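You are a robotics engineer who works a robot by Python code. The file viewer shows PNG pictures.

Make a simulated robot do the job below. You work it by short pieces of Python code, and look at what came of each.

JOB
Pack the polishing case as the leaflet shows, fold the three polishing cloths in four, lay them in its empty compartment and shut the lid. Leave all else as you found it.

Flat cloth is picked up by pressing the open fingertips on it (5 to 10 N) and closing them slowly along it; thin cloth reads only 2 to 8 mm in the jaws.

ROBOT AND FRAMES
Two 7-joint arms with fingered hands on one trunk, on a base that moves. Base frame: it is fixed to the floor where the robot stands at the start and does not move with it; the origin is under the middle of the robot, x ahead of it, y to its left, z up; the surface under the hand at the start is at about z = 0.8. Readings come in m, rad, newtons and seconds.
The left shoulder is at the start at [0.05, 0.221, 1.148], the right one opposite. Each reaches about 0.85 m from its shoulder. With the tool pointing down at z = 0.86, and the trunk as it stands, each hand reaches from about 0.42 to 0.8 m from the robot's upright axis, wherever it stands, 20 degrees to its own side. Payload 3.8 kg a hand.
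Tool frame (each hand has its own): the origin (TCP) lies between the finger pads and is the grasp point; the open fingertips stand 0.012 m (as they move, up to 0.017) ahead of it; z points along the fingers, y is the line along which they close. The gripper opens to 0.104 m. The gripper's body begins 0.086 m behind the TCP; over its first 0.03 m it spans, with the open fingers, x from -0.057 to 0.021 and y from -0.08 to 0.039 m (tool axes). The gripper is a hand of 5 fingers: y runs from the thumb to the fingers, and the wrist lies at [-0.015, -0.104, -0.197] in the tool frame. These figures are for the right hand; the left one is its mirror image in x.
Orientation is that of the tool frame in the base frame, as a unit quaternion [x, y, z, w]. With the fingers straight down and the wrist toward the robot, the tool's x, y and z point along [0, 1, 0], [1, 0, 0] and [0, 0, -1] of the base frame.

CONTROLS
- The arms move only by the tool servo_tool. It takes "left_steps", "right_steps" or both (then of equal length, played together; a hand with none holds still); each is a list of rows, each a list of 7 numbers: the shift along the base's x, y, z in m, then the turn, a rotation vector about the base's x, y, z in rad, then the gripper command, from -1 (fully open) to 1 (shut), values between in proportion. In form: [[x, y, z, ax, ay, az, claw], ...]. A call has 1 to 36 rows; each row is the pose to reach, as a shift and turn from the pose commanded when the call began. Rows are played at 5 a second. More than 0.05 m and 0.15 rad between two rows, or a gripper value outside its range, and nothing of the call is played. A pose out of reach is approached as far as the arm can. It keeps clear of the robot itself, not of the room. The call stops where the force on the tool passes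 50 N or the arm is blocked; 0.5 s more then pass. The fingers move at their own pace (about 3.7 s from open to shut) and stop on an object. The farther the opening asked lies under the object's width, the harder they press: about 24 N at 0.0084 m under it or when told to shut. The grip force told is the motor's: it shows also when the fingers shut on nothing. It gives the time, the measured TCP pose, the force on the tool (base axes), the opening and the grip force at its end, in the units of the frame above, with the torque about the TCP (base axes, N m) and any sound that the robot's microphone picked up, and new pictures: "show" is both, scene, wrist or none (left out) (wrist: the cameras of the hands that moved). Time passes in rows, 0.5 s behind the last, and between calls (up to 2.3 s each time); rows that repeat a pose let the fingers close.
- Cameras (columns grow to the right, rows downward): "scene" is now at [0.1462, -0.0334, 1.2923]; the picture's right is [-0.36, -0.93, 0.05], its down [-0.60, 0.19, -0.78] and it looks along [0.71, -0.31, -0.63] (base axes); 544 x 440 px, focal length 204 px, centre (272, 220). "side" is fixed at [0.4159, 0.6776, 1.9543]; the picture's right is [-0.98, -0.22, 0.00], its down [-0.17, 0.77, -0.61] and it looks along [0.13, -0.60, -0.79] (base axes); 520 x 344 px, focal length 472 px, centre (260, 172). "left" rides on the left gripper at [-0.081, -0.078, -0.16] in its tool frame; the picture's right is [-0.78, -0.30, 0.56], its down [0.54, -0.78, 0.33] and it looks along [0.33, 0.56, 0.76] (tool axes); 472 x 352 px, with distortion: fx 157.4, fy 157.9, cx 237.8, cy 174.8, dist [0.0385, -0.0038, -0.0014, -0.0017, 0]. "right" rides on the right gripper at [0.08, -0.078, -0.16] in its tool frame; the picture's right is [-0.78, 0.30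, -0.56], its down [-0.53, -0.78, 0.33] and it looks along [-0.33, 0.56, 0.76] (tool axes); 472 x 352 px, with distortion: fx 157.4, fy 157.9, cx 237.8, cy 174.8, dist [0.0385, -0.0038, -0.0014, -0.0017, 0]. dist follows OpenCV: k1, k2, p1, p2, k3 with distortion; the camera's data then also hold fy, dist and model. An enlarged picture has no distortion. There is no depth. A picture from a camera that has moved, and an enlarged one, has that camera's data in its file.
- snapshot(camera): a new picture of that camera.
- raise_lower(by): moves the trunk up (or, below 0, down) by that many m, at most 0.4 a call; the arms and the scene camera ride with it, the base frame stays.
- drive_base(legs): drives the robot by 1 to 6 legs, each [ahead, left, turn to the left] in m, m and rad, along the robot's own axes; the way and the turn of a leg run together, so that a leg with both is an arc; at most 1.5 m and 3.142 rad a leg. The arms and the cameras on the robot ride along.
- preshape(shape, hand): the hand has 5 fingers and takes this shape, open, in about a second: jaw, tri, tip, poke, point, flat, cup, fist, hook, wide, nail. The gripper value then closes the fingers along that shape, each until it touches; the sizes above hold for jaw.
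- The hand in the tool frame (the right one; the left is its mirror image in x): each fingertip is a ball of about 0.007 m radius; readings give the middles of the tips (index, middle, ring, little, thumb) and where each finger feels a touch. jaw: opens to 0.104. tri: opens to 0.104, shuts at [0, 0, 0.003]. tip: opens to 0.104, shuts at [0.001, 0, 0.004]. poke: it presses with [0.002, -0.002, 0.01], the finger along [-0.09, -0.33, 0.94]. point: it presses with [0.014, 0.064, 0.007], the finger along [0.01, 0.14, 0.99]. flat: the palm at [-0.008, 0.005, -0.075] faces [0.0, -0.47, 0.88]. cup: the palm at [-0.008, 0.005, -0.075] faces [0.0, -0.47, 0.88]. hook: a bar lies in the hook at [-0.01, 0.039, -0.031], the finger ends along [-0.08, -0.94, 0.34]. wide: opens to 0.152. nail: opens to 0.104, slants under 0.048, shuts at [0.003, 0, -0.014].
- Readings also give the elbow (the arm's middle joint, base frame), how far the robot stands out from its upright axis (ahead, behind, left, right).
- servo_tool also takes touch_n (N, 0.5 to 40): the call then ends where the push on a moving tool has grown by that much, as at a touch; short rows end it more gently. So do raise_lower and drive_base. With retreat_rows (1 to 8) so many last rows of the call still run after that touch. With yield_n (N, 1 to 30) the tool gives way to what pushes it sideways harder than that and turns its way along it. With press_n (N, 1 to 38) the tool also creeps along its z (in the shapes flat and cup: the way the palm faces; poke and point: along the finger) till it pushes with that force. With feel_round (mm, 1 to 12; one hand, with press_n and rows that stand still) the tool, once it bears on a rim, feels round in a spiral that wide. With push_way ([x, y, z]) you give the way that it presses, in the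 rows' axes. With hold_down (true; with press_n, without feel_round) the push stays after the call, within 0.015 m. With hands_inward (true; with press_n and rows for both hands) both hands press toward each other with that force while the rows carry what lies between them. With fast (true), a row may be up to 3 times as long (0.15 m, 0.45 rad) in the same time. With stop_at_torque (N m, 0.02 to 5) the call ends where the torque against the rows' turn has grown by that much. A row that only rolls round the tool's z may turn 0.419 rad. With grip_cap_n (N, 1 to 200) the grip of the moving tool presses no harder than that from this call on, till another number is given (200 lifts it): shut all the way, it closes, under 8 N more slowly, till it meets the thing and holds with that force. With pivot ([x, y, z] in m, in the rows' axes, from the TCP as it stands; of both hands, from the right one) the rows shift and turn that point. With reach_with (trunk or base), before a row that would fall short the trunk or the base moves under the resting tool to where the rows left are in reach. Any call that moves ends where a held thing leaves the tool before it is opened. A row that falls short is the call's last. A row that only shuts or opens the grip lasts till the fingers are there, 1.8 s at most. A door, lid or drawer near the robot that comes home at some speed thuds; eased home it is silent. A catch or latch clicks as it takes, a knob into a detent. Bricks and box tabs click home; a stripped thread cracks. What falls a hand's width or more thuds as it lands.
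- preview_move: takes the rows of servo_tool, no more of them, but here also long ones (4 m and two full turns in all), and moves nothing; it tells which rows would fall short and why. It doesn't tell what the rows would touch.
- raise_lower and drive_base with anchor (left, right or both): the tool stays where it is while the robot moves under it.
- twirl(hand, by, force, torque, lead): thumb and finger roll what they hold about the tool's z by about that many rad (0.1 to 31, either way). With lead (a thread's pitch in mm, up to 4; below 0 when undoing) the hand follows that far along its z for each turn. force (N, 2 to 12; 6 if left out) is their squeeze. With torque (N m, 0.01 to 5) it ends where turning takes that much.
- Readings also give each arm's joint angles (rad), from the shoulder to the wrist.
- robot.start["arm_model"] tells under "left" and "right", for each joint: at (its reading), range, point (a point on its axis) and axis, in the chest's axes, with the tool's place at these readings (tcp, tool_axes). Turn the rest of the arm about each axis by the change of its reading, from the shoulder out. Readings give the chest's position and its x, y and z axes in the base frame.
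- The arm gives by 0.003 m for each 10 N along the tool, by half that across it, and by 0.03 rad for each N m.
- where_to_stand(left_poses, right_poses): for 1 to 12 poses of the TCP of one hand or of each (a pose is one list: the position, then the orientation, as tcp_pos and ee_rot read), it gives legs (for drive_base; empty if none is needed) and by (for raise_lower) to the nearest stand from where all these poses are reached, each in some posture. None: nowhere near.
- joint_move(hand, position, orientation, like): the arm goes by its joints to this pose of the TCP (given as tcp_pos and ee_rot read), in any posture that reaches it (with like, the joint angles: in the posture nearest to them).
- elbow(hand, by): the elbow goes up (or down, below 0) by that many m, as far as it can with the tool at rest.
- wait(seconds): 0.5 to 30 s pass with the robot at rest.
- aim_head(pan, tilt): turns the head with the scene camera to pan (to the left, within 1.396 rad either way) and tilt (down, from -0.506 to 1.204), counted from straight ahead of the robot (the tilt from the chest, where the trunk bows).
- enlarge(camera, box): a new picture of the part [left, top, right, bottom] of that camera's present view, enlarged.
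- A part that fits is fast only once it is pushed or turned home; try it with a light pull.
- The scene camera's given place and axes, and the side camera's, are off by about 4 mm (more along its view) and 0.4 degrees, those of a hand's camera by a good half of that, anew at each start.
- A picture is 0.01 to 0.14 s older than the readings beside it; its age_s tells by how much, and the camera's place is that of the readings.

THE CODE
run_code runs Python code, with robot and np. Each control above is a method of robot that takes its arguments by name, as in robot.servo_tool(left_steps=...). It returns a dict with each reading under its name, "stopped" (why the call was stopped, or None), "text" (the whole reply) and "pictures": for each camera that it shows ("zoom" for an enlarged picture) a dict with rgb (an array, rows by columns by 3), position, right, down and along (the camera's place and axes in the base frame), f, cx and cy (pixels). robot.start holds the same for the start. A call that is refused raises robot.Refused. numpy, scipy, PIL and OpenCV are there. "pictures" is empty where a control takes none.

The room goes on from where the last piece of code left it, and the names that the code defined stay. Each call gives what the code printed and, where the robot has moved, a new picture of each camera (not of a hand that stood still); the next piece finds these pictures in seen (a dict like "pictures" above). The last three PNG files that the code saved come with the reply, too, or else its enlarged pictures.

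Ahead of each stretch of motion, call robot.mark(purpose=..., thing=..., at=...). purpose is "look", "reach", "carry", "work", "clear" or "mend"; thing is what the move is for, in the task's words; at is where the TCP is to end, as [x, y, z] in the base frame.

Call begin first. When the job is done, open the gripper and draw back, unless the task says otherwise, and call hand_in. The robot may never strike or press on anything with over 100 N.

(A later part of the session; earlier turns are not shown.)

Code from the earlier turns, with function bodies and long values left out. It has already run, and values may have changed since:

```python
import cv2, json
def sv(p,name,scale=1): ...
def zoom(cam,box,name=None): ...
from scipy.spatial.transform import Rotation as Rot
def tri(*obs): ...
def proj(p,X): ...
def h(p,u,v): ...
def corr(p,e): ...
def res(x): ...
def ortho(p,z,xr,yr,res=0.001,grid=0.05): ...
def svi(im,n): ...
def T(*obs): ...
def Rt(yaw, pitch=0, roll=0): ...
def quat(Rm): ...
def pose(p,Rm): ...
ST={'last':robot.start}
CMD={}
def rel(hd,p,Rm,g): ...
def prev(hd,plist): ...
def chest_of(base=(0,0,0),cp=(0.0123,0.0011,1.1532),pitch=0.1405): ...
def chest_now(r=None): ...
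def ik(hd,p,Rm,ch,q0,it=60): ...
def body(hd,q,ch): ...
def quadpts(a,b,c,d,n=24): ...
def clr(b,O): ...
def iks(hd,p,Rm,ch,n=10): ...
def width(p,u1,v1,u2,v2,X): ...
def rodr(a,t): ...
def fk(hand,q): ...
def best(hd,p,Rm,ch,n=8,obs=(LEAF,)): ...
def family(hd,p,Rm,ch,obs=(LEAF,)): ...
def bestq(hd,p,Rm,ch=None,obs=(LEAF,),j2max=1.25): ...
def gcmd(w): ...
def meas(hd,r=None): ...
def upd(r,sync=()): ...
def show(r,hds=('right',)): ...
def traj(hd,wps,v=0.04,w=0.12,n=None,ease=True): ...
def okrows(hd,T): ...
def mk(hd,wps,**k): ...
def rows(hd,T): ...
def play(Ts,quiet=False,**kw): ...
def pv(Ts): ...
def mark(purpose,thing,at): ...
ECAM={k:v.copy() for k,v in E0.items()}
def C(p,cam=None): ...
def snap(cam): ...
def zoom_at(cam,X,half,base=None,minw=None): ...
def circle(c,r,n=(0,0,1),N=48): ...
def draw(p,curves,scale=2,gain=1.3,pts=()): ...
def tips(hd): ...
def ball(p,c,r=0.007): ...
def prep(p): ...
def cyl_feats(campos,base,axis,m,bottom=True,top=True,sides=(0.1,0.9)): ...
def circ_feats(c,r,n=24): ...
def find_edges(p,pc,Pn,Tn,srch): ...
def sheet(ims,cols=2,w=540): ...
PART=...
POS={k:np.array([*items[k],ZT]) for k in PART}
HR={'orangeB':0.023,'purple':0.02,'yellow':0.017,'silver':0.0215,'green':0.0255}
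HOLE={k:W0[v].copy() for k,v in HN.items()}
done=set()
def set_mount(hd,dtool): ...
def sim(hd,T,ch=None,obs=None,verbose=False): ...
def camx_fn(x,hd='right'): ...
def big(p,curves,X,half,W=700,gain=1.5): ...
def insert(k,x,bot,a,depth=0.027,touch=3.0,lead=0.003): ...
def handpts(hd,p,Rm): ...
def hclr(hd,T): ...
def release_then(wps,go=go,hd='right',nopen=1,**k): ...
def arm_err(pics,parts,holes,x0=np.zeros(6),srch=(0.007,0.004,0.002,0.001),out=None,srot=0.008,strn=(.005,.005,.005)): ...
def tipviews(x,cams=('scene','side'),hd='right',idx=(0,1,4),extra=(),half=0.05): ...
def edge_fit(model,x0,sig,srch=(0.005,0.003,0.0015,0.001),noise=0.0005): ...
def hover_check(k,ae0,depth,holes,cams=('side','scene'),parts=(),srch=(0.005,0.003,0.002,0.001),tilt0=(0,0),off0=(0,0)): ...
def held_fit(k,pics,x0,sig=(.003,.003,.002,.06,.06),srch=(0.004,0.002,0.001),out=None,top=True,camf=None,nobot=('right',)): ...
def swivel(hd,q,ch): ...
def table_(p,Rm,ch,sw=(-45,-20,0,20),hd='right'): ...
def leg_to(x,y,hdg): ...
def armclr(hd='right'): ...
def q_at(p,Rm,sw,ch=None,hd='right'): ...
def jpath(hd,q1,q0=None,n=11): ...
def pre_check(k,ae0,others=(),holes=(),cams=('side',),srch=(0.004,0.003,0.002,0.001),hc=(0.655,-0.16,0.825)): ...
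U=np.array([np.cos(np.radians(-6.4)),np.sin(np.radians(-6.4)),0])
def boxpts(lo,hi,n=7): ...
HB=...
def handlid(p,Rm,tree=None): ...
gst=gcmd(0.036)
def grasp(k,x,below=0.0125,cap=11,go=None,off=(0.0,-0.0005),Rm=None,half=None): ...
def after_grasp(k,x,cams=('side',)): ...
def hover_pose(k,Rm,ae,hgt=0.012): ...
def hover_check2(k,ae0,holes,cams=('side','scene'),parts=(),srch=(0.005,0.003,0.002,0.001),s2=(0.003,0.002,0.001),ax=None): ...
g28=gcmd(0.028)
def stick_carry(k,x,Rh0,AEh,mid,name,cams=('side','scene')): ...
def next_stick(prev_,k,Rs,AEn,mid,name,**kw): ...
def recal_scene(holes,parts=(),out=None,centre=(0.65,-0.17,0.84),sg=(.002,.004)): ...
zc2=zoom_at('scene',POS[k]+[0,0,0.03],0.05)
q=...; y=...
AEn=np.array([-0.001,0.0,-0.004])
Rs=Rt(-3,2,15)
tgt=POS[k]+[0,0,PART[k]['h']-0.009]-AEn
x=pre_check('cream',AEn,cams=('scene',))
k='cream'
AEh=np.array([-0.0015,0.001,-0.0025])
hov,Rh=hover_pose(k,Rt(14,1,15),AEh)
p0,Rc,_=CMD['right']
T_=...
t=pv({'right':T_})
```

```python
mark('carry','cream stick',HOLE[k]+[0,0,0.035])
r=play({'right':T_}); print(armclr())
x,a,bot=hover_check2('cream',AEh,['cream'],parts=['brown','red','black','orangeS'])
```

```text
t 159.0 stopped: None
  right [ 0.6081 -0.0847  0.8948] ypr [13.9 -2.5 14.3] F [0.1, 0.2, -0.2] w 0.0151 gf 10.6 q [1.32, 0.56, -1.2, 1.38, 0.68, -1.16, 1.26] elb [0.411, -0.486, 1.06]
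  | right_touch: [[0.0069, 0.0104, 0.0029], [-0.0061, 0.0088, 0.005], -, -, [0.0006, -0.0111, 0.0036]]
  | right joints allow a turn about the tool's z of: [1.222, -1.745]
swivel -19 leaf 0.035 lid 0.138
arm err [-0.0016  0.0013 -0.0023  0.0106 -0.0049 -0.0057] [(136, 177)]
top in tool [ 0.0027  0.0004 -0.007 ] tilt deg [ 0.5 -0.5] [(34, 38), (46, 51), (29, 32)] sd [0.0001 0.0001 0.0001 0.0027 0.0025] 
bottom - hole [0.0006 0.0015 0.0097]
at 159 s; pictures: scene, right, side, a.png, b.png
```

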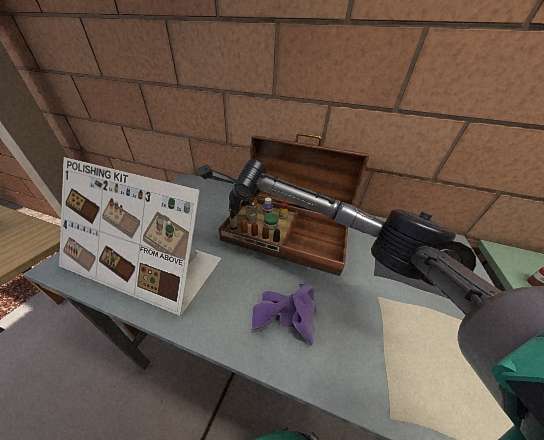

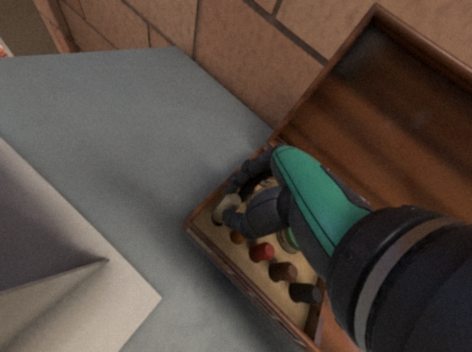

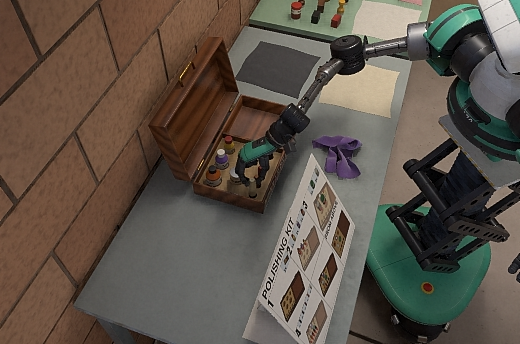

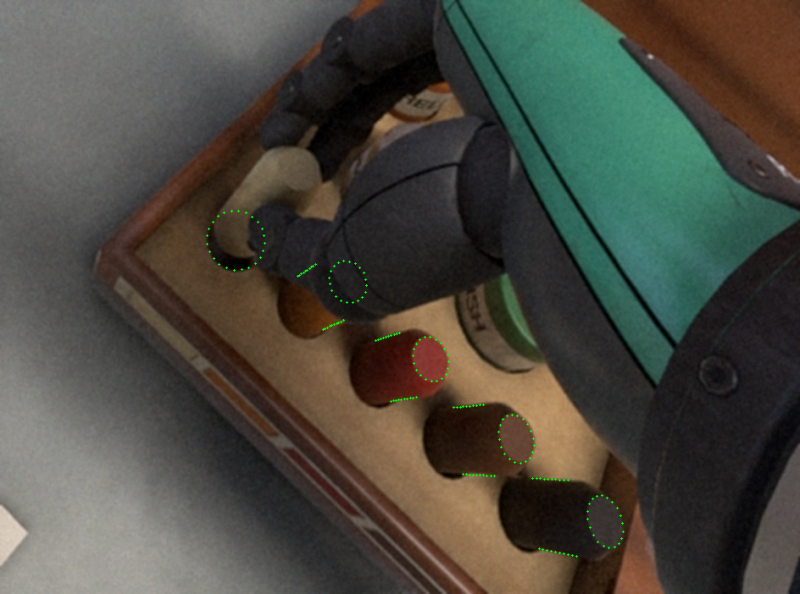

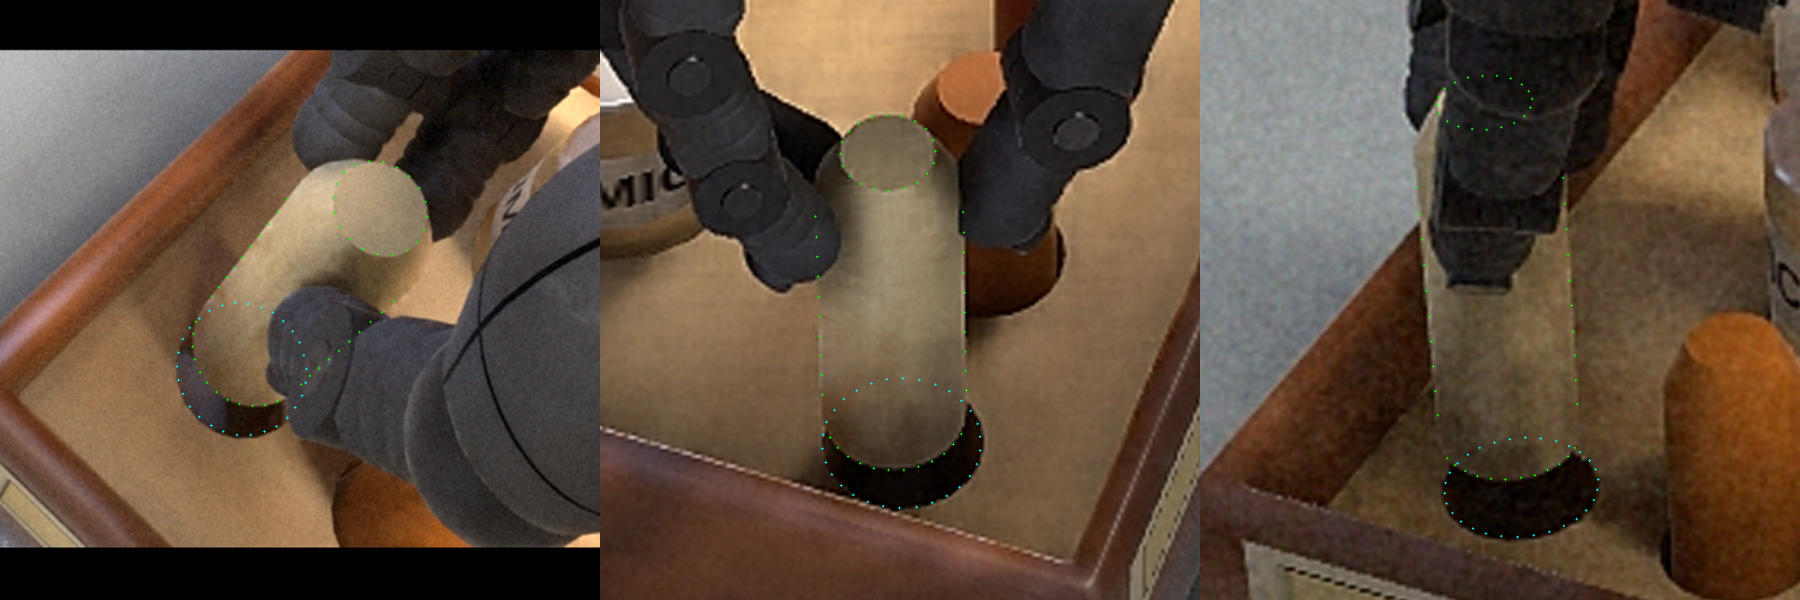

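```python
r,sunk=insert('cream',x,bot,a,touch=2.5)
b=snap('scene'); bt=snap('side')
pc_=np.array([0.385,-0.305,0.805])
pu1=zoom_at('scene',pc_,0.12,b); pu2=zoom_at('side',pc_,0.12,bt)
svi(big(pu1,[],pc_,0.125,1000,1.6),'a.png'); svi(big(pu2,[],pc_,0.125,1000,1.6),'b.png')
zs_=zoom_at('side',[0.5,-0.66,0.793],0.3,bt)
svi(ortho(C(zs_),0.7945,(0.15,0.87),(-0.92,-0.48),0.0006,0.05),'c.png')
```

```text
t 161.8 stopped: stopped in row 10 (right hand): the force on the tool changed by as much as was asked; the commanded pose now lies on the row's line, as far along as the tool got
  right [ 0.6072 -0.0855  0.8621] ypr [14.  -2.5 13.9] F [0.3, -0.1, 0.9] w 0.0146 gf 11.0 q [1.28, 0.55, -1.23, 1.35, 0.64, -1.1, 1.29] elb [0.407, -0.485, 1.05]
  | right_touch: [[0.0057, 0.0096, 0.0035], [-0.0059, 0.0087, 0.0046], -, -, [0.0001, -0.011, 0.0031]]
  | right joints allow a turn about the tool's z of: [1.222, -1.745]
  | stopped in row 10 (right hand): the force on the tool changed by as much as was asked; the commanded pose now lies on the row's line, as far along as the tool got
base below the tray top by 0.023
at 162 s; pictures: scene, right, side, a.png, b.png, c.png
```

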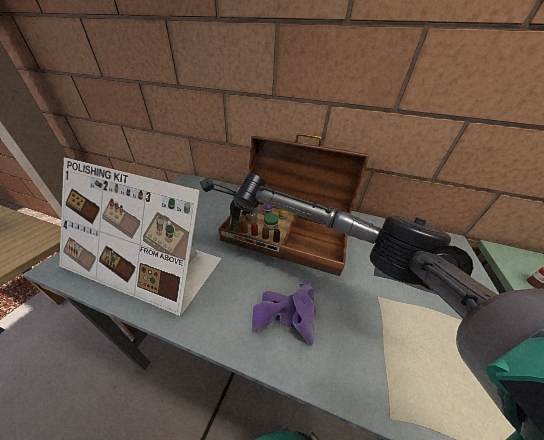

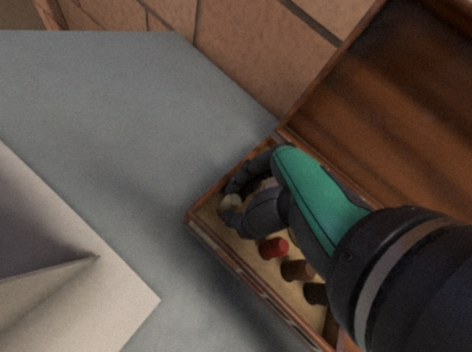

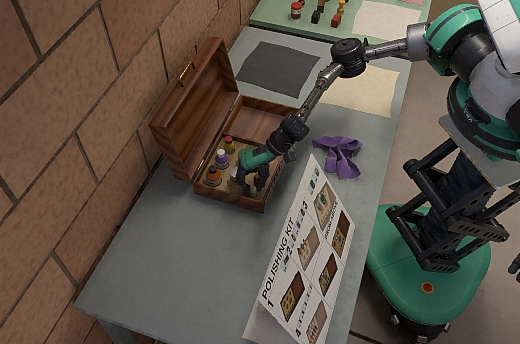

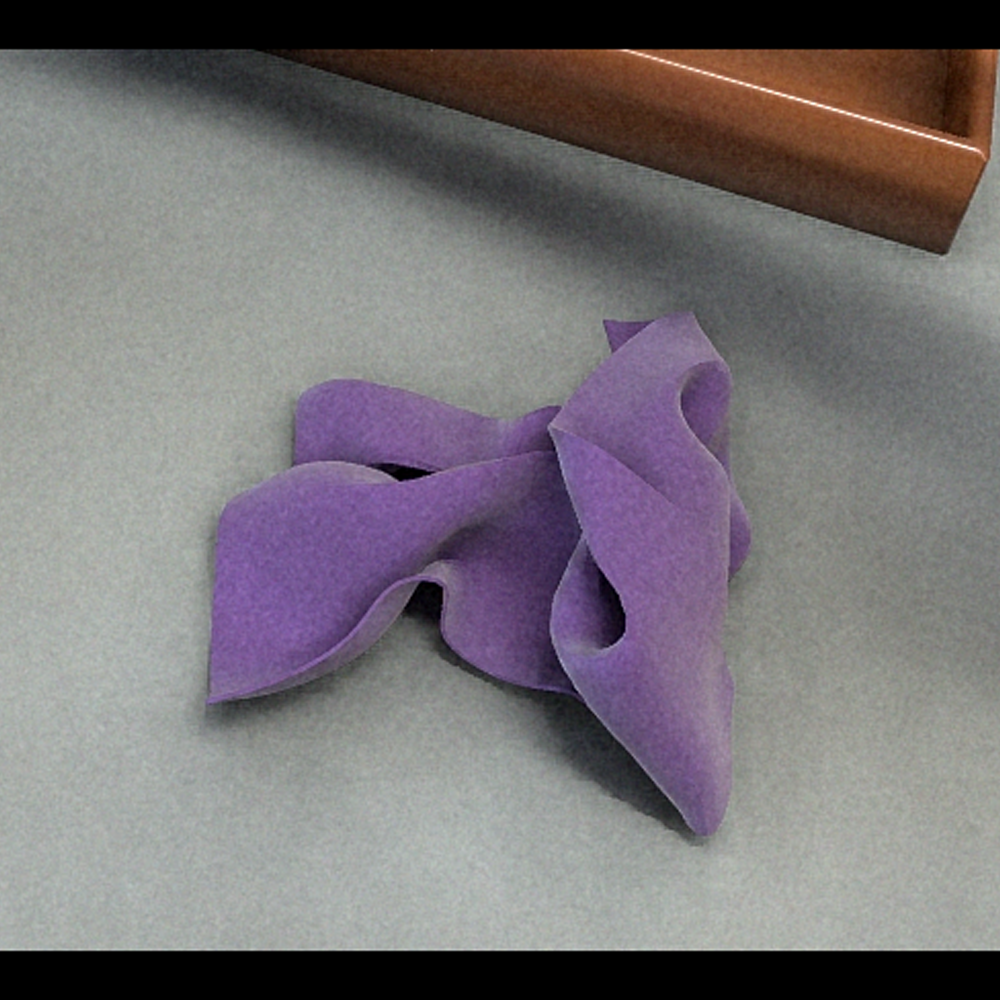

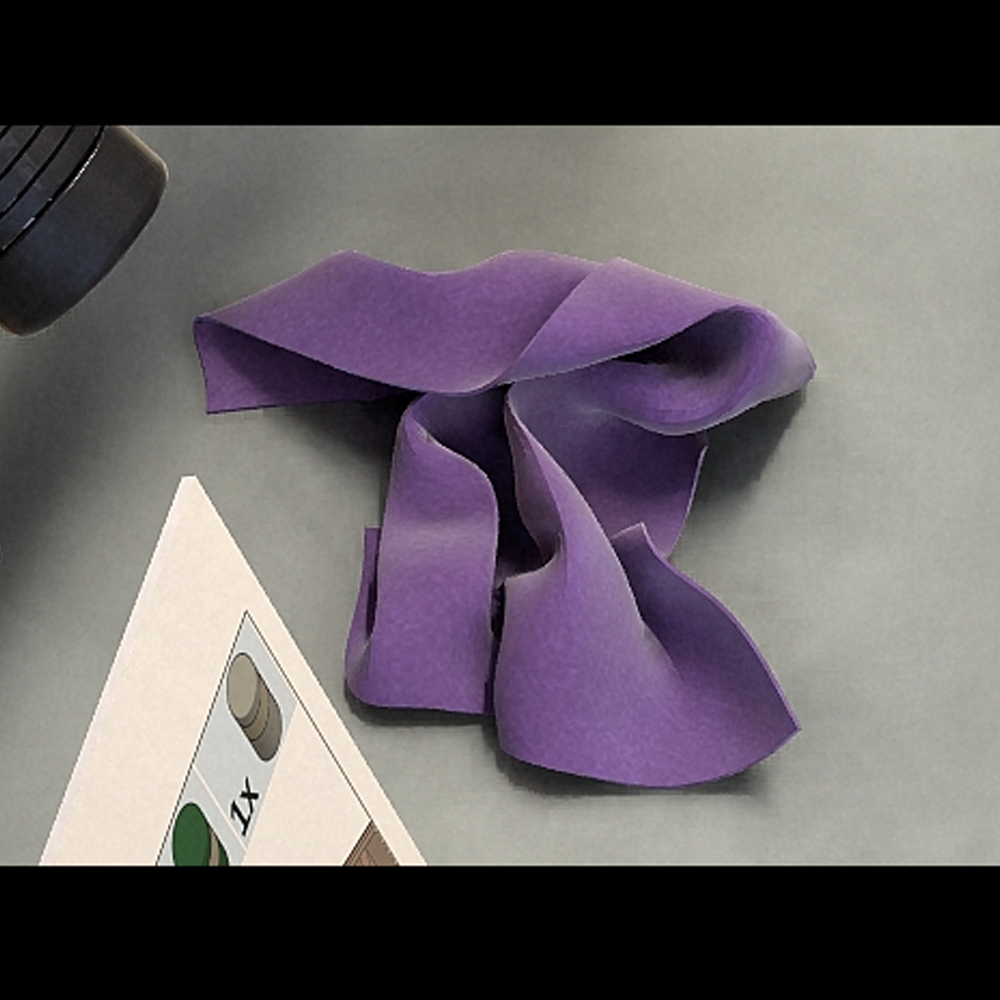

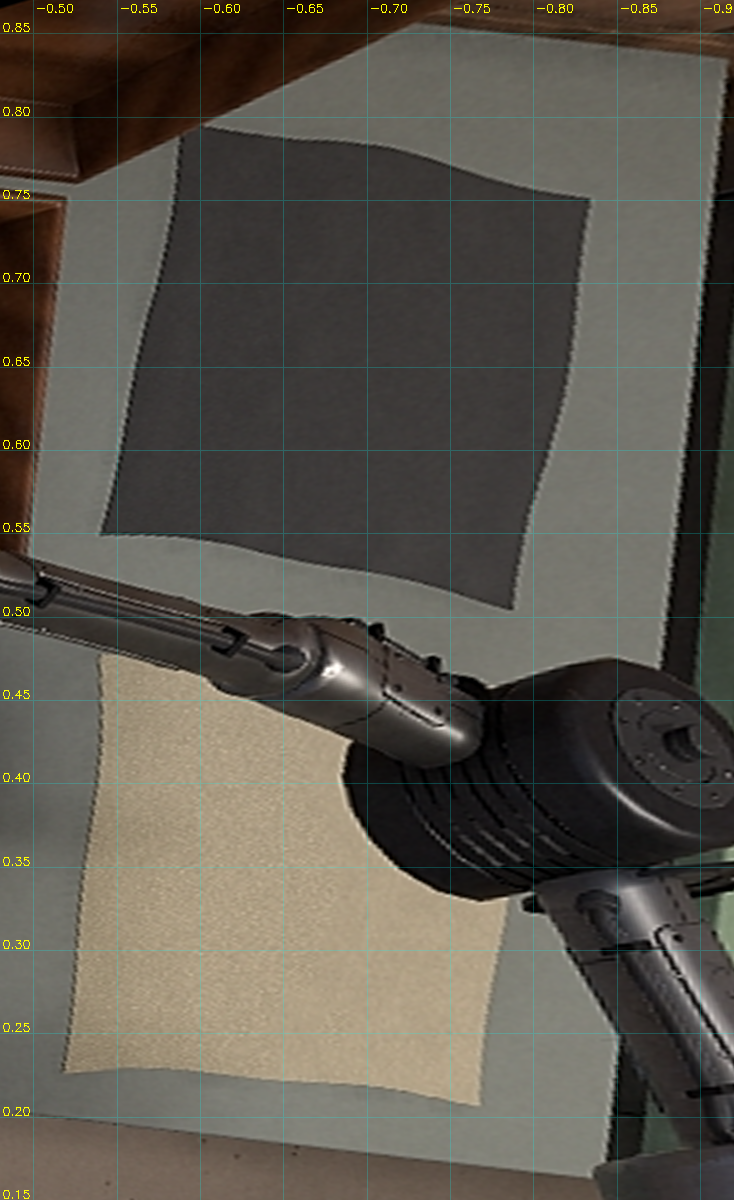

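```python
done.add('cream'); POS['cream']=HOLE['cream']-[0,0,0.0235]
p0,Rc,_=CMD['right']
T_=release_then([(p0+[0,0,0.045],Rc,g28),([0.59,-0.16,0.945],Rt(25,0,12),gst),([0.53,-0.22,0.96],Rt(42,0,5),gcmd(0.05))],go=g28)
t=pv({'right':T_}); print(hclr('right',T_),t)
mark('clear','cream stick',[0.53,-0.22,0.96])
if t.startswith('every'): r=play({'right':T_})
zb_=zoom('side',[340,190,520,344]); zb_['cam']='side'
im=ortho(C(zb_),0.17,(-0.45,0.4),(-0.8,0.1),0.001,0.05)
bx,by,bh=ST['last']['robot x, y, heading']
for a_,l_ in [(0,0),(0.25,0),(0.25,0.2),(0.25,-0.2),(0.17,0.3),(0.17,-0.3),(0.3,0),(0.3,0.2)]:
    X=np.array([bx,by])+Rot.from_euler('z',bh).as_matrix()[:2,:2]@[a_,l_]; cv2.circle(im,(int((0.1-X[1])/0.001),int((0.4-X[0])/0.001)),4,(255,0,0),-1)
svi(im,'a.png')
zc_=zoom_at('scene',[0.65,-0.2,0.85],0.13); sv(zc_,'b.png',2)
```

```text
{'leaf': 0.029, 'lid': 0.132} every row is in reach
t 165.1 stopped: None
  right [ 0.5299 -0.2211  0.96  ] ypr [42.1 -0.4  4.7] F [0.2, -0.2, -0.1] w 0.0481 gf 0.1 q [1.31, 1.07, -1.09, 1.97, 1.07, -1.21, 0.75] elb [0.3969, -0.6309, 1.0991]
  | right joints allow a turn about the tool's z of: [2.618, -3.142]
at 165 s; pictures: scene, right, side, a.png, b.png
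```

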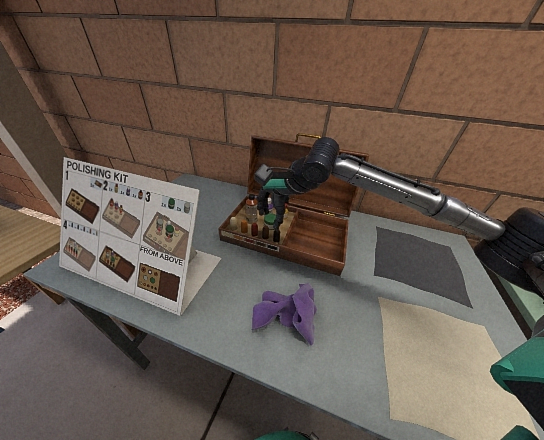

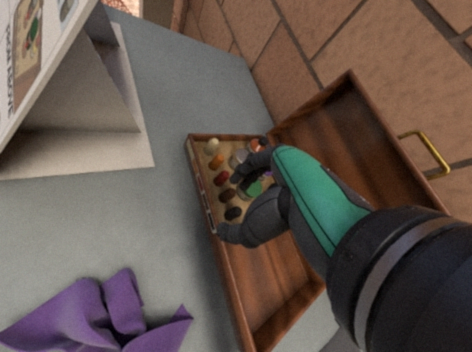

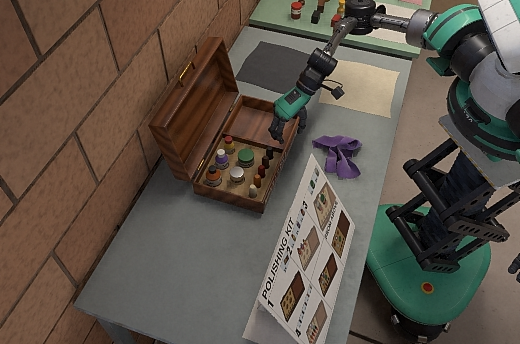

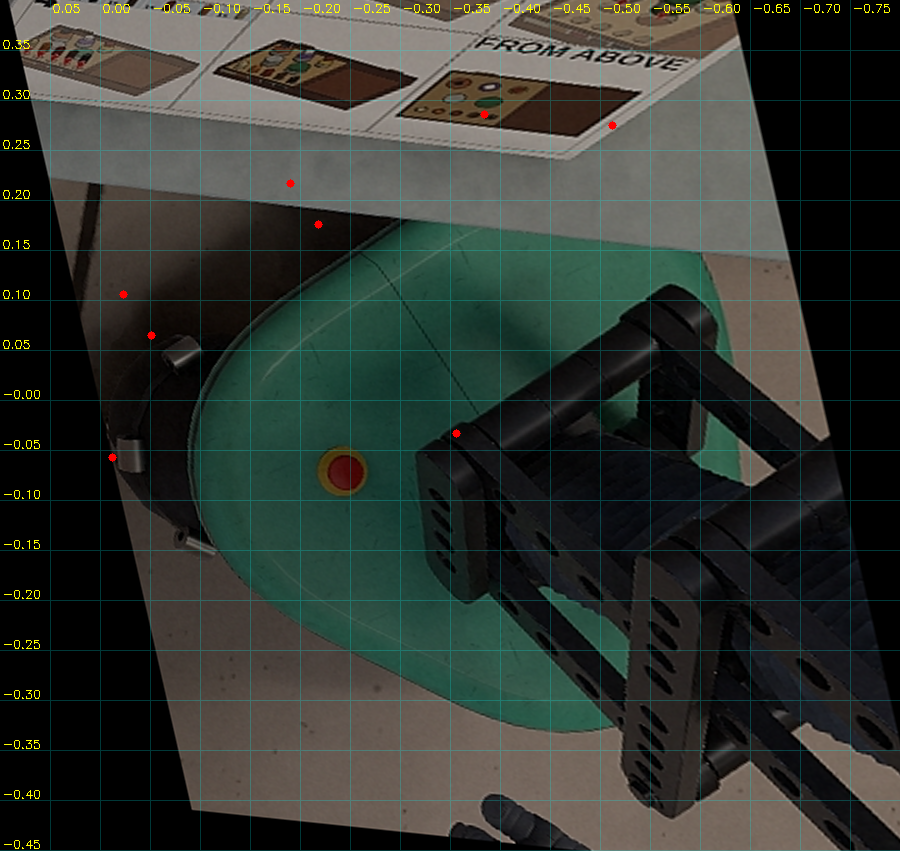

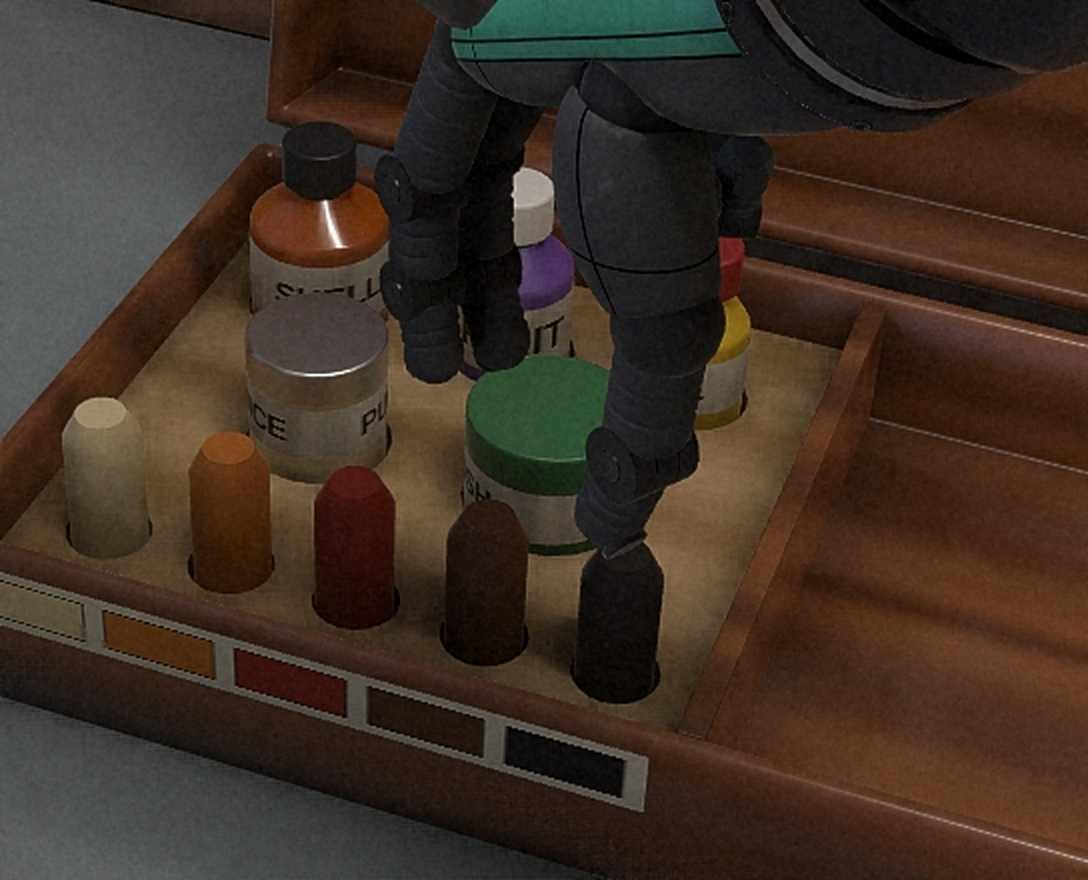

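```python
mark('reach','cream polishing cloth (stand in front of it)',[0.33,-0.755,0.81])
lg=leg_to(-0.11,-0.585,-6.4); print(lg)
r=upd(robot.drive_base(legs=[lg]),sync=('left','right')); show(r,('right','left')); print(r['robot x, y, heading'],r['chest position'])
if not r['stopped']:
    r=upd(robot.raise_lower(by=-0.08),sync=('left','right')); show(r,('right','left')); print(r['robot x, y, heading'],r['chest position'],r['chest axes'],r['trunk travel left (down, up)'])
    r=upd(robot.aim_head(pan=0.1,tilt=0.55)); print(r['head pan, tilt'])
```

```text
[-0.13115999340174436, -0.20808375874704832, -0.6987010721276371]
t 167.5 stopped: None
  right [ 0.4203 -0.8299  0.9596] ypr [ 3.4 -0.3  5. ] F [0.0, -0.1, -0.2] w 0.0481 gf 0.1 q [1.31, 1.07, -1.09, 1.97, 1.08, -1.2, 0.75] elb [0.059, -1.0679, 1.098]
  left [ 0.3026 -0.1994  1.1986] ypr [ 14.8 -24.8   0.2] F [0.7, 0.1, -0.5] w 0.1037 gf 0.2 q [2.0, 1.94, -1.05, 2.4, 1.33, -1.4, 0.75] elb [-0.0938, -0.084, 1.1401]
[-0.1067, -0.5867, -0.084] [-0.0928, -0.5865, 1.1548]
t 169.0 stopped: None
  right [ 0.419  -0.8317  0.8816] ypr [ 3.3 -0.6  5.2] F [0.1, -0.3, -0.6] w 0.0481 gf 0.0 q [1.02, 0.98, -0.61, 2.09, 0.97, -1.42, 0.69] elb [0.0761, -1.06, 0.9512]
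  left [ 0.3007 -0.2013  1.1208] ypr [ 14.9 -25.    0.1] F [0.2, 0.1, -0.6] w 0.1037 gf 0.1 q [1.66, 2.26, -0.65, 2.43, 1.58, -1.13, 0.73] elb [-0.1491, -0.1241, 1.11]
[-0.1068, -0.587, -0.084] [-0.0635, -0.5912, 1.0691] [[0.9657, -0.0845, -0.2456], [0.0872, 0.9962, -0.0001], [0.2447, -0.0213, 0.9694]] [-0.147, 0.309]
[0.099, 0.548]
at 170 s; pictures: scene, right, left, side
```

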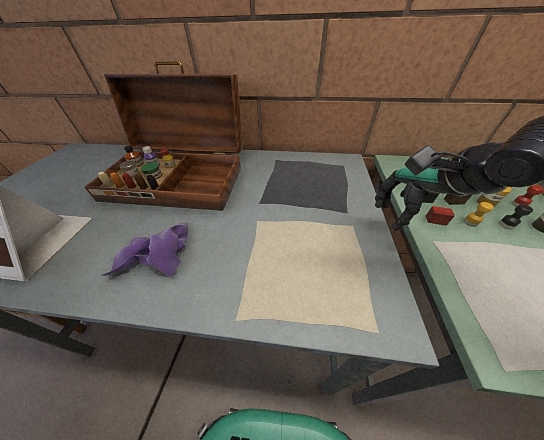

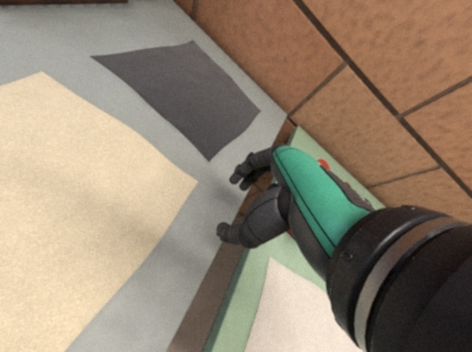

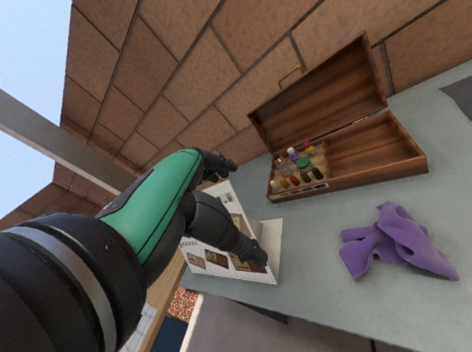

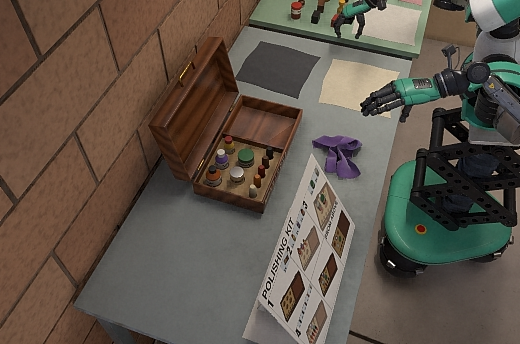

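```python
b=snap('scene'); bt=snap('side')
zs1=zoom('scene',[215,145,400,345]); zs1['cam']='scene'
zs2=zoom('side',[225,20,425,160]); zs2['cam']='side'
svi(np.hstack([ortho(C(zs1),0.7945,(0.15,0.87),(-0.92,-0.48),0.0007,0.05),ortho(C(zs2),0.7945,(0.15,0.87),(-0.92,-0.48),0.0007,0.05)]),'a.png')
print('green corner',T((b,483,389),(bt,420,50.5)), 'back',T((b,374,156),(bt,250,21)))
ch=chest_now()
def RL(hd,yaw,pitch=0,roll=0,base=0):
    s=1 if hd=='right' else -1
    return Rt(base+s*yaw,pitch,s*roll)
def elb(hd,p,Rm,ch,sw=(-45,-20,0)):
    F=family(hd,p,Rm,ch)
    if not F: return 'none'
    s=np.array([swivel(hd,f[2],ch) for f in F]); o=[]
    for a_ in sw:
        i=np.abs(s-a_).argmin(); o.append('%d: m%.2f e%s'%(a_,F[i][0],F[i][3].round(2).tolist()) if abs(s[i]-a_)<7 else '%d -'%a_)
    return ' | '.join(o)
for nm,c,ang in [('cream',(0.342,-0.655),-4.6),('lay',(0.30,-0.65),-4.6),('gray',(0.65,-0.688),-10.6)]:
    v=np.array([-np.sin(np.radians(ang)),np.cos(np.radians(ang))])
    for hd,s in(('left',1),('right',-1)):
        for z,pt in((0.808,0),(0.93,0)) if nm!='lay' else ((0.82,15),):
            print(nm,hd,z,elb(hd,[*(np.array(c)+s*0.1*v),z],RL(hd,8,pt,3,ang),ch))
```

```text
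green corner (array([ 0.1365, -0.8795,  0.8157]), [0.0053, 0.0053]) back (array([ 0.8253, -0.9647,  0.7883]), [0.0013, 0.0013])
cream left 0.808 -45: m0.17 e[0.15, -0.24, 0.85] | -20: m0.17 e[0.19, -0.19, 0.95] | 0: m0.17 e[0.22, -0.18, 1.04]
cream left 0.93 -45: m0.00 e[0.22, -0.27, 0.9] | -20: m0.18 e[0.23, -0.21, 1.0] | 0: m0.18 e[0.22, -0.18, 1.09]
cream right 0.808 -45: m0.11 e[0.04, -1.0, 0.85] | -20: m0.11 e[0.06, -1.06, 0.95] | 0: m0.11 e[0.08, -1.08, 1.04]
cream right 0.93 -45: m0.10 e[0.12, -1.01, 0.91] | -20: m0.12 e[0.1, -1.06, 1.0] | 0: m0.12 e[0.08, -1.08, 1.08]
lay left 0.82 none
lay right 0.82 none
gray left 0.808 -45: m0.48 e[0.28, -0.4, 0.98] | -20: m0.55 e[0.28, -0.38, 1.01] | 0: m0.57 e[0.29, -0.38, 1.03]
gray left 0.93 -45: m0.46 e[0.29, -0.4, 1.04] | -20: m0.54 e[0.29, -0.39, 1.07] | 0: m0.56 e[0.29, -0.38, 1.09]
gray right 0.808 -45: m0.68 e[0.21, -0.9, 0.95] | -20: m0.80 e[0.22, -0.93, 0.99] | 0: m0.83 e[0.22, -0.93, 1.03]
gray right 0.93 -45: m0.62 e[0.23, -0.9, 1.01] | -20: m0.77 e[0.23, -0.92, 1.05] | 0: m0.83 e[0.22, -0.93, 1.09]
at 170 s; pictures: a.png
```

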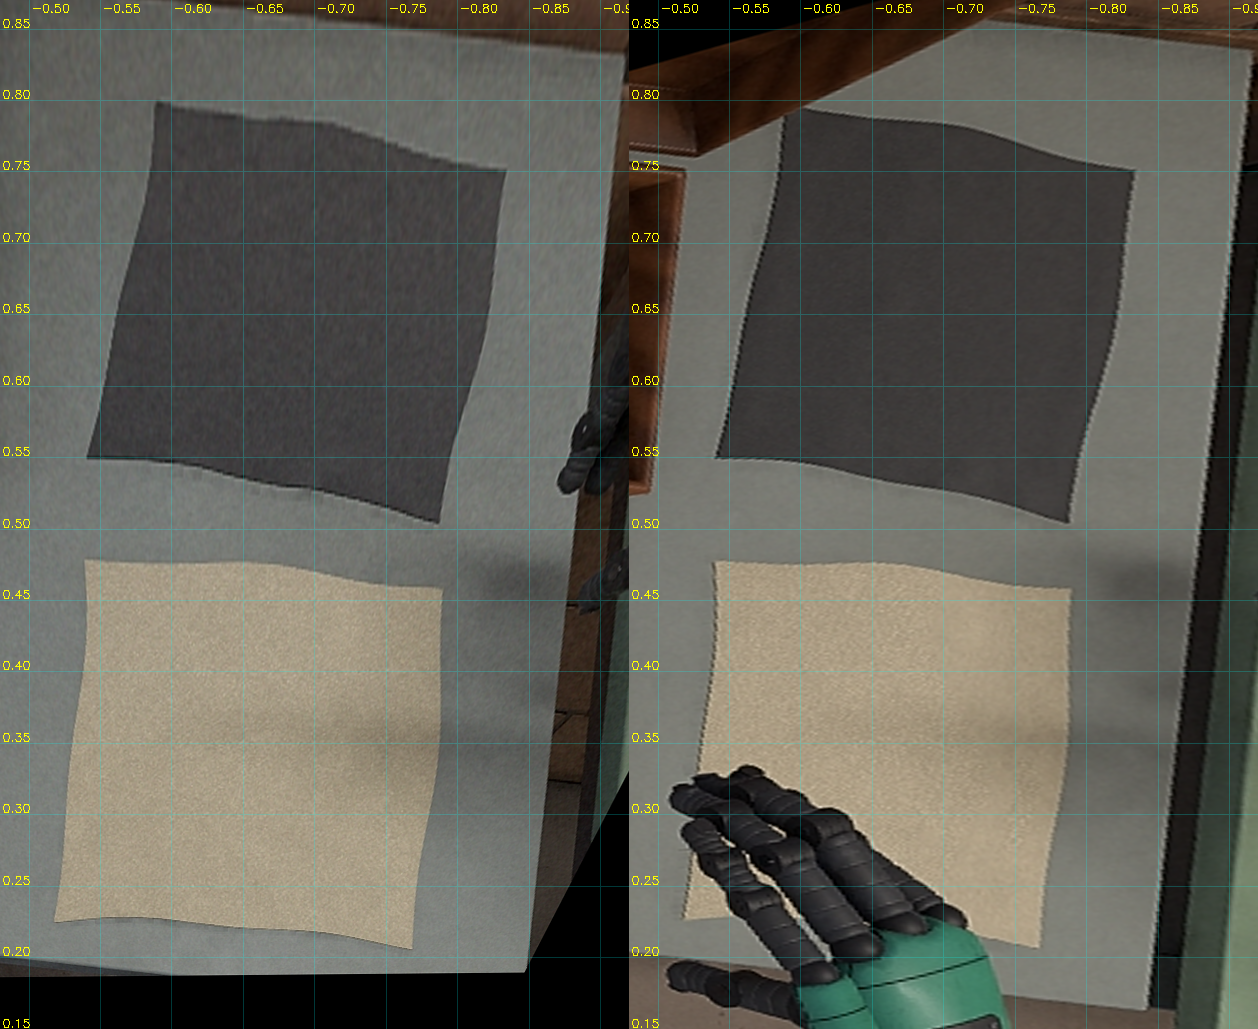

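```python
def mk2(wl,wr,**k):
    n=max(len(mk('left',wl,**k)),len(mk('right',wr,**k)))
    k={**k,'n':n}; return {'left':mk('left',wl,**k),'right':mk('right',wr,**k)}
ANG=-4.6; PL=np.array([0.352,-0.556,0.7945]); PR=np.array([0.335,-0.760,0.7945])
AE={'right':np.array([-0.002,-0.002,-0.004]),'left':np.zeros(3)}
gp=gcmd(0.052)
Rl,Rr=RL('left',8,0,1,ANG),RL('right',8,0,1,ANG)
hl,hr=PL+[0,0,0.05]-AE['left'],PR+[0,0,0.05]-AE['right']
Ts=mk2([([0.36,-0.42,1.0],RL('left',8,5,8,ANG),gcmd(0.06)),(hl+[0,0.01,0.04],Rl,gp),(hl,Rl,gp)],[(hr+[0.03,-0.03,0.035],Rr,gp),(hr,Rr,gp)])
print(len(Ts['left']),robot.preview_move(left_steps=rows('left',Ts['left']),right_steps=rows('right',Ts['right']))['text'])
print('swivels',swivel('right',ST['last']['right_joint angles'],ch),swivel('left',ST['last']['left_joint angles'],ch))
qr=q_at(hr,Rr,-5); print(qr); jpath('right',qr,n=6)
```

```text
15 every row is in reach
left fingertips at the last pose, as now bent (base frame): [[0.408, -0.575, 0.841], [0.413, -0.558, 0.839], [0.417, -0.542, 0.843], [0.418, -0.526, 0.862], [0.295, -0.543, 0.842]]
right fingertips at the last pose, as now bent (base frame): [[0.369, -0.747, 0.843], [0.37, -0.765, 0.842], [0.332, -0.784, 0.902], [0.332, -0.795, 0.908], [0.305, -0.759, 0.844]]
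swivels -27.22132252768316 -5.498542882250126
[ 1.5997  1.1153 -1.4009  2.4073  0.8985 -1.3442  1.1939]
[ 0.419 -0.831  0.88 ] [ 3. -0.  5.] leaf 0.672 lid 0.465
[ 0.408 -0.806  0.88 ] [ 4. -1.  4.] leaf 0.646 lid 0.453
[ 0.393 -0.786  0.876] [ 5. -1.  3.] leaf 0.627 lid 0.448
[ 0.376 -0.772  0.869] [ 5. -1.  2.] leaf 0.613 lid 0.449
[ 0.357 -0.763  0.859] [ 4. -1.  1.] leaf 0.605 lid 0.456
[ 0.337 -0.758  0.848] [ 3. -0.  1.] leaf 0.602 lid 0.466
at 170 s; pictures: scene, side
```

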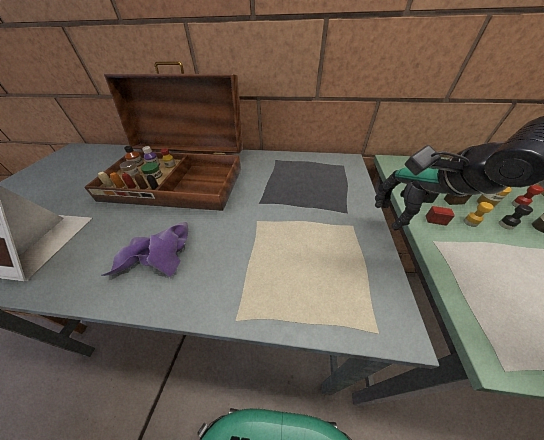

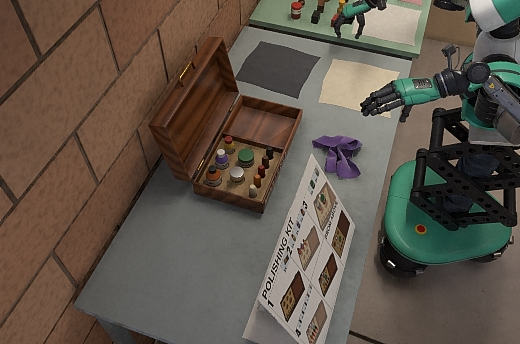

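```python
mark('reach','cream polishing cloth',PR+[0,0,0.011])
r=upd(robot.joint_move(hand='right',position=hr.tolist(),orientation=quat(Rr),like=qr.tolist()),sync=('right',)); show(r)
mark('reach','cream polishing cloth',PL+[0,0,0.011])
r=upd(robot.preshape(shape='tri',hand='left')); CMD['left'][2]=-1.0
Tl=mk('left',[([0.36,-0.42,1.0],RL('left',8,5,8,ANG),gcmd(0.06)),(hl+[0,0.01,0.04],Rl,gp),(hl,Rl,gp)])
t=pv({'left':Tl}); print(t)
if t.startswith('every'): r=play({'left':Tl}); print(armclr('left'),armclr('right'))
svi(np.vstack([tipviews(AE['left'],hd='left'),tipviews(AE['right'],hd='right')]),'a.png')
```

```text
t 172.1 stopped: None
  right [ 0.3365 -0.7585  0.849 ] ypr [ 3.4 -0.   1. ] F [0.1, -0.1, -0.1] w 0.0481 gf 0.0 q [1.54, 1.11, -1.34, 2.41, 0.89, -1.36, 1.18] elb [0.0849, -1.076, 1.0241]
every row is in reach
t 176.5 stopped: None
  left [ 0.3521 -0.5569  0.8435] ypr [-12.6   0.1  -1. ] F [0.4, -0.1, -0.1] w 0.0521 gf 0.0 q [1.23, 0.78, -1.07, 2.35, 0.7, -1.65, 1.16] elb [0.2059, -0.2049, 0.9451]
  | left joints allow a turn about the tool's z of: [4.189, -1.745]
swivel -23 leaf 0.138 lid 0.352 swivel -7 leaf 0.602 lid 0.466
at 177 s; pictures: scene, right, left, side, a.png
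```

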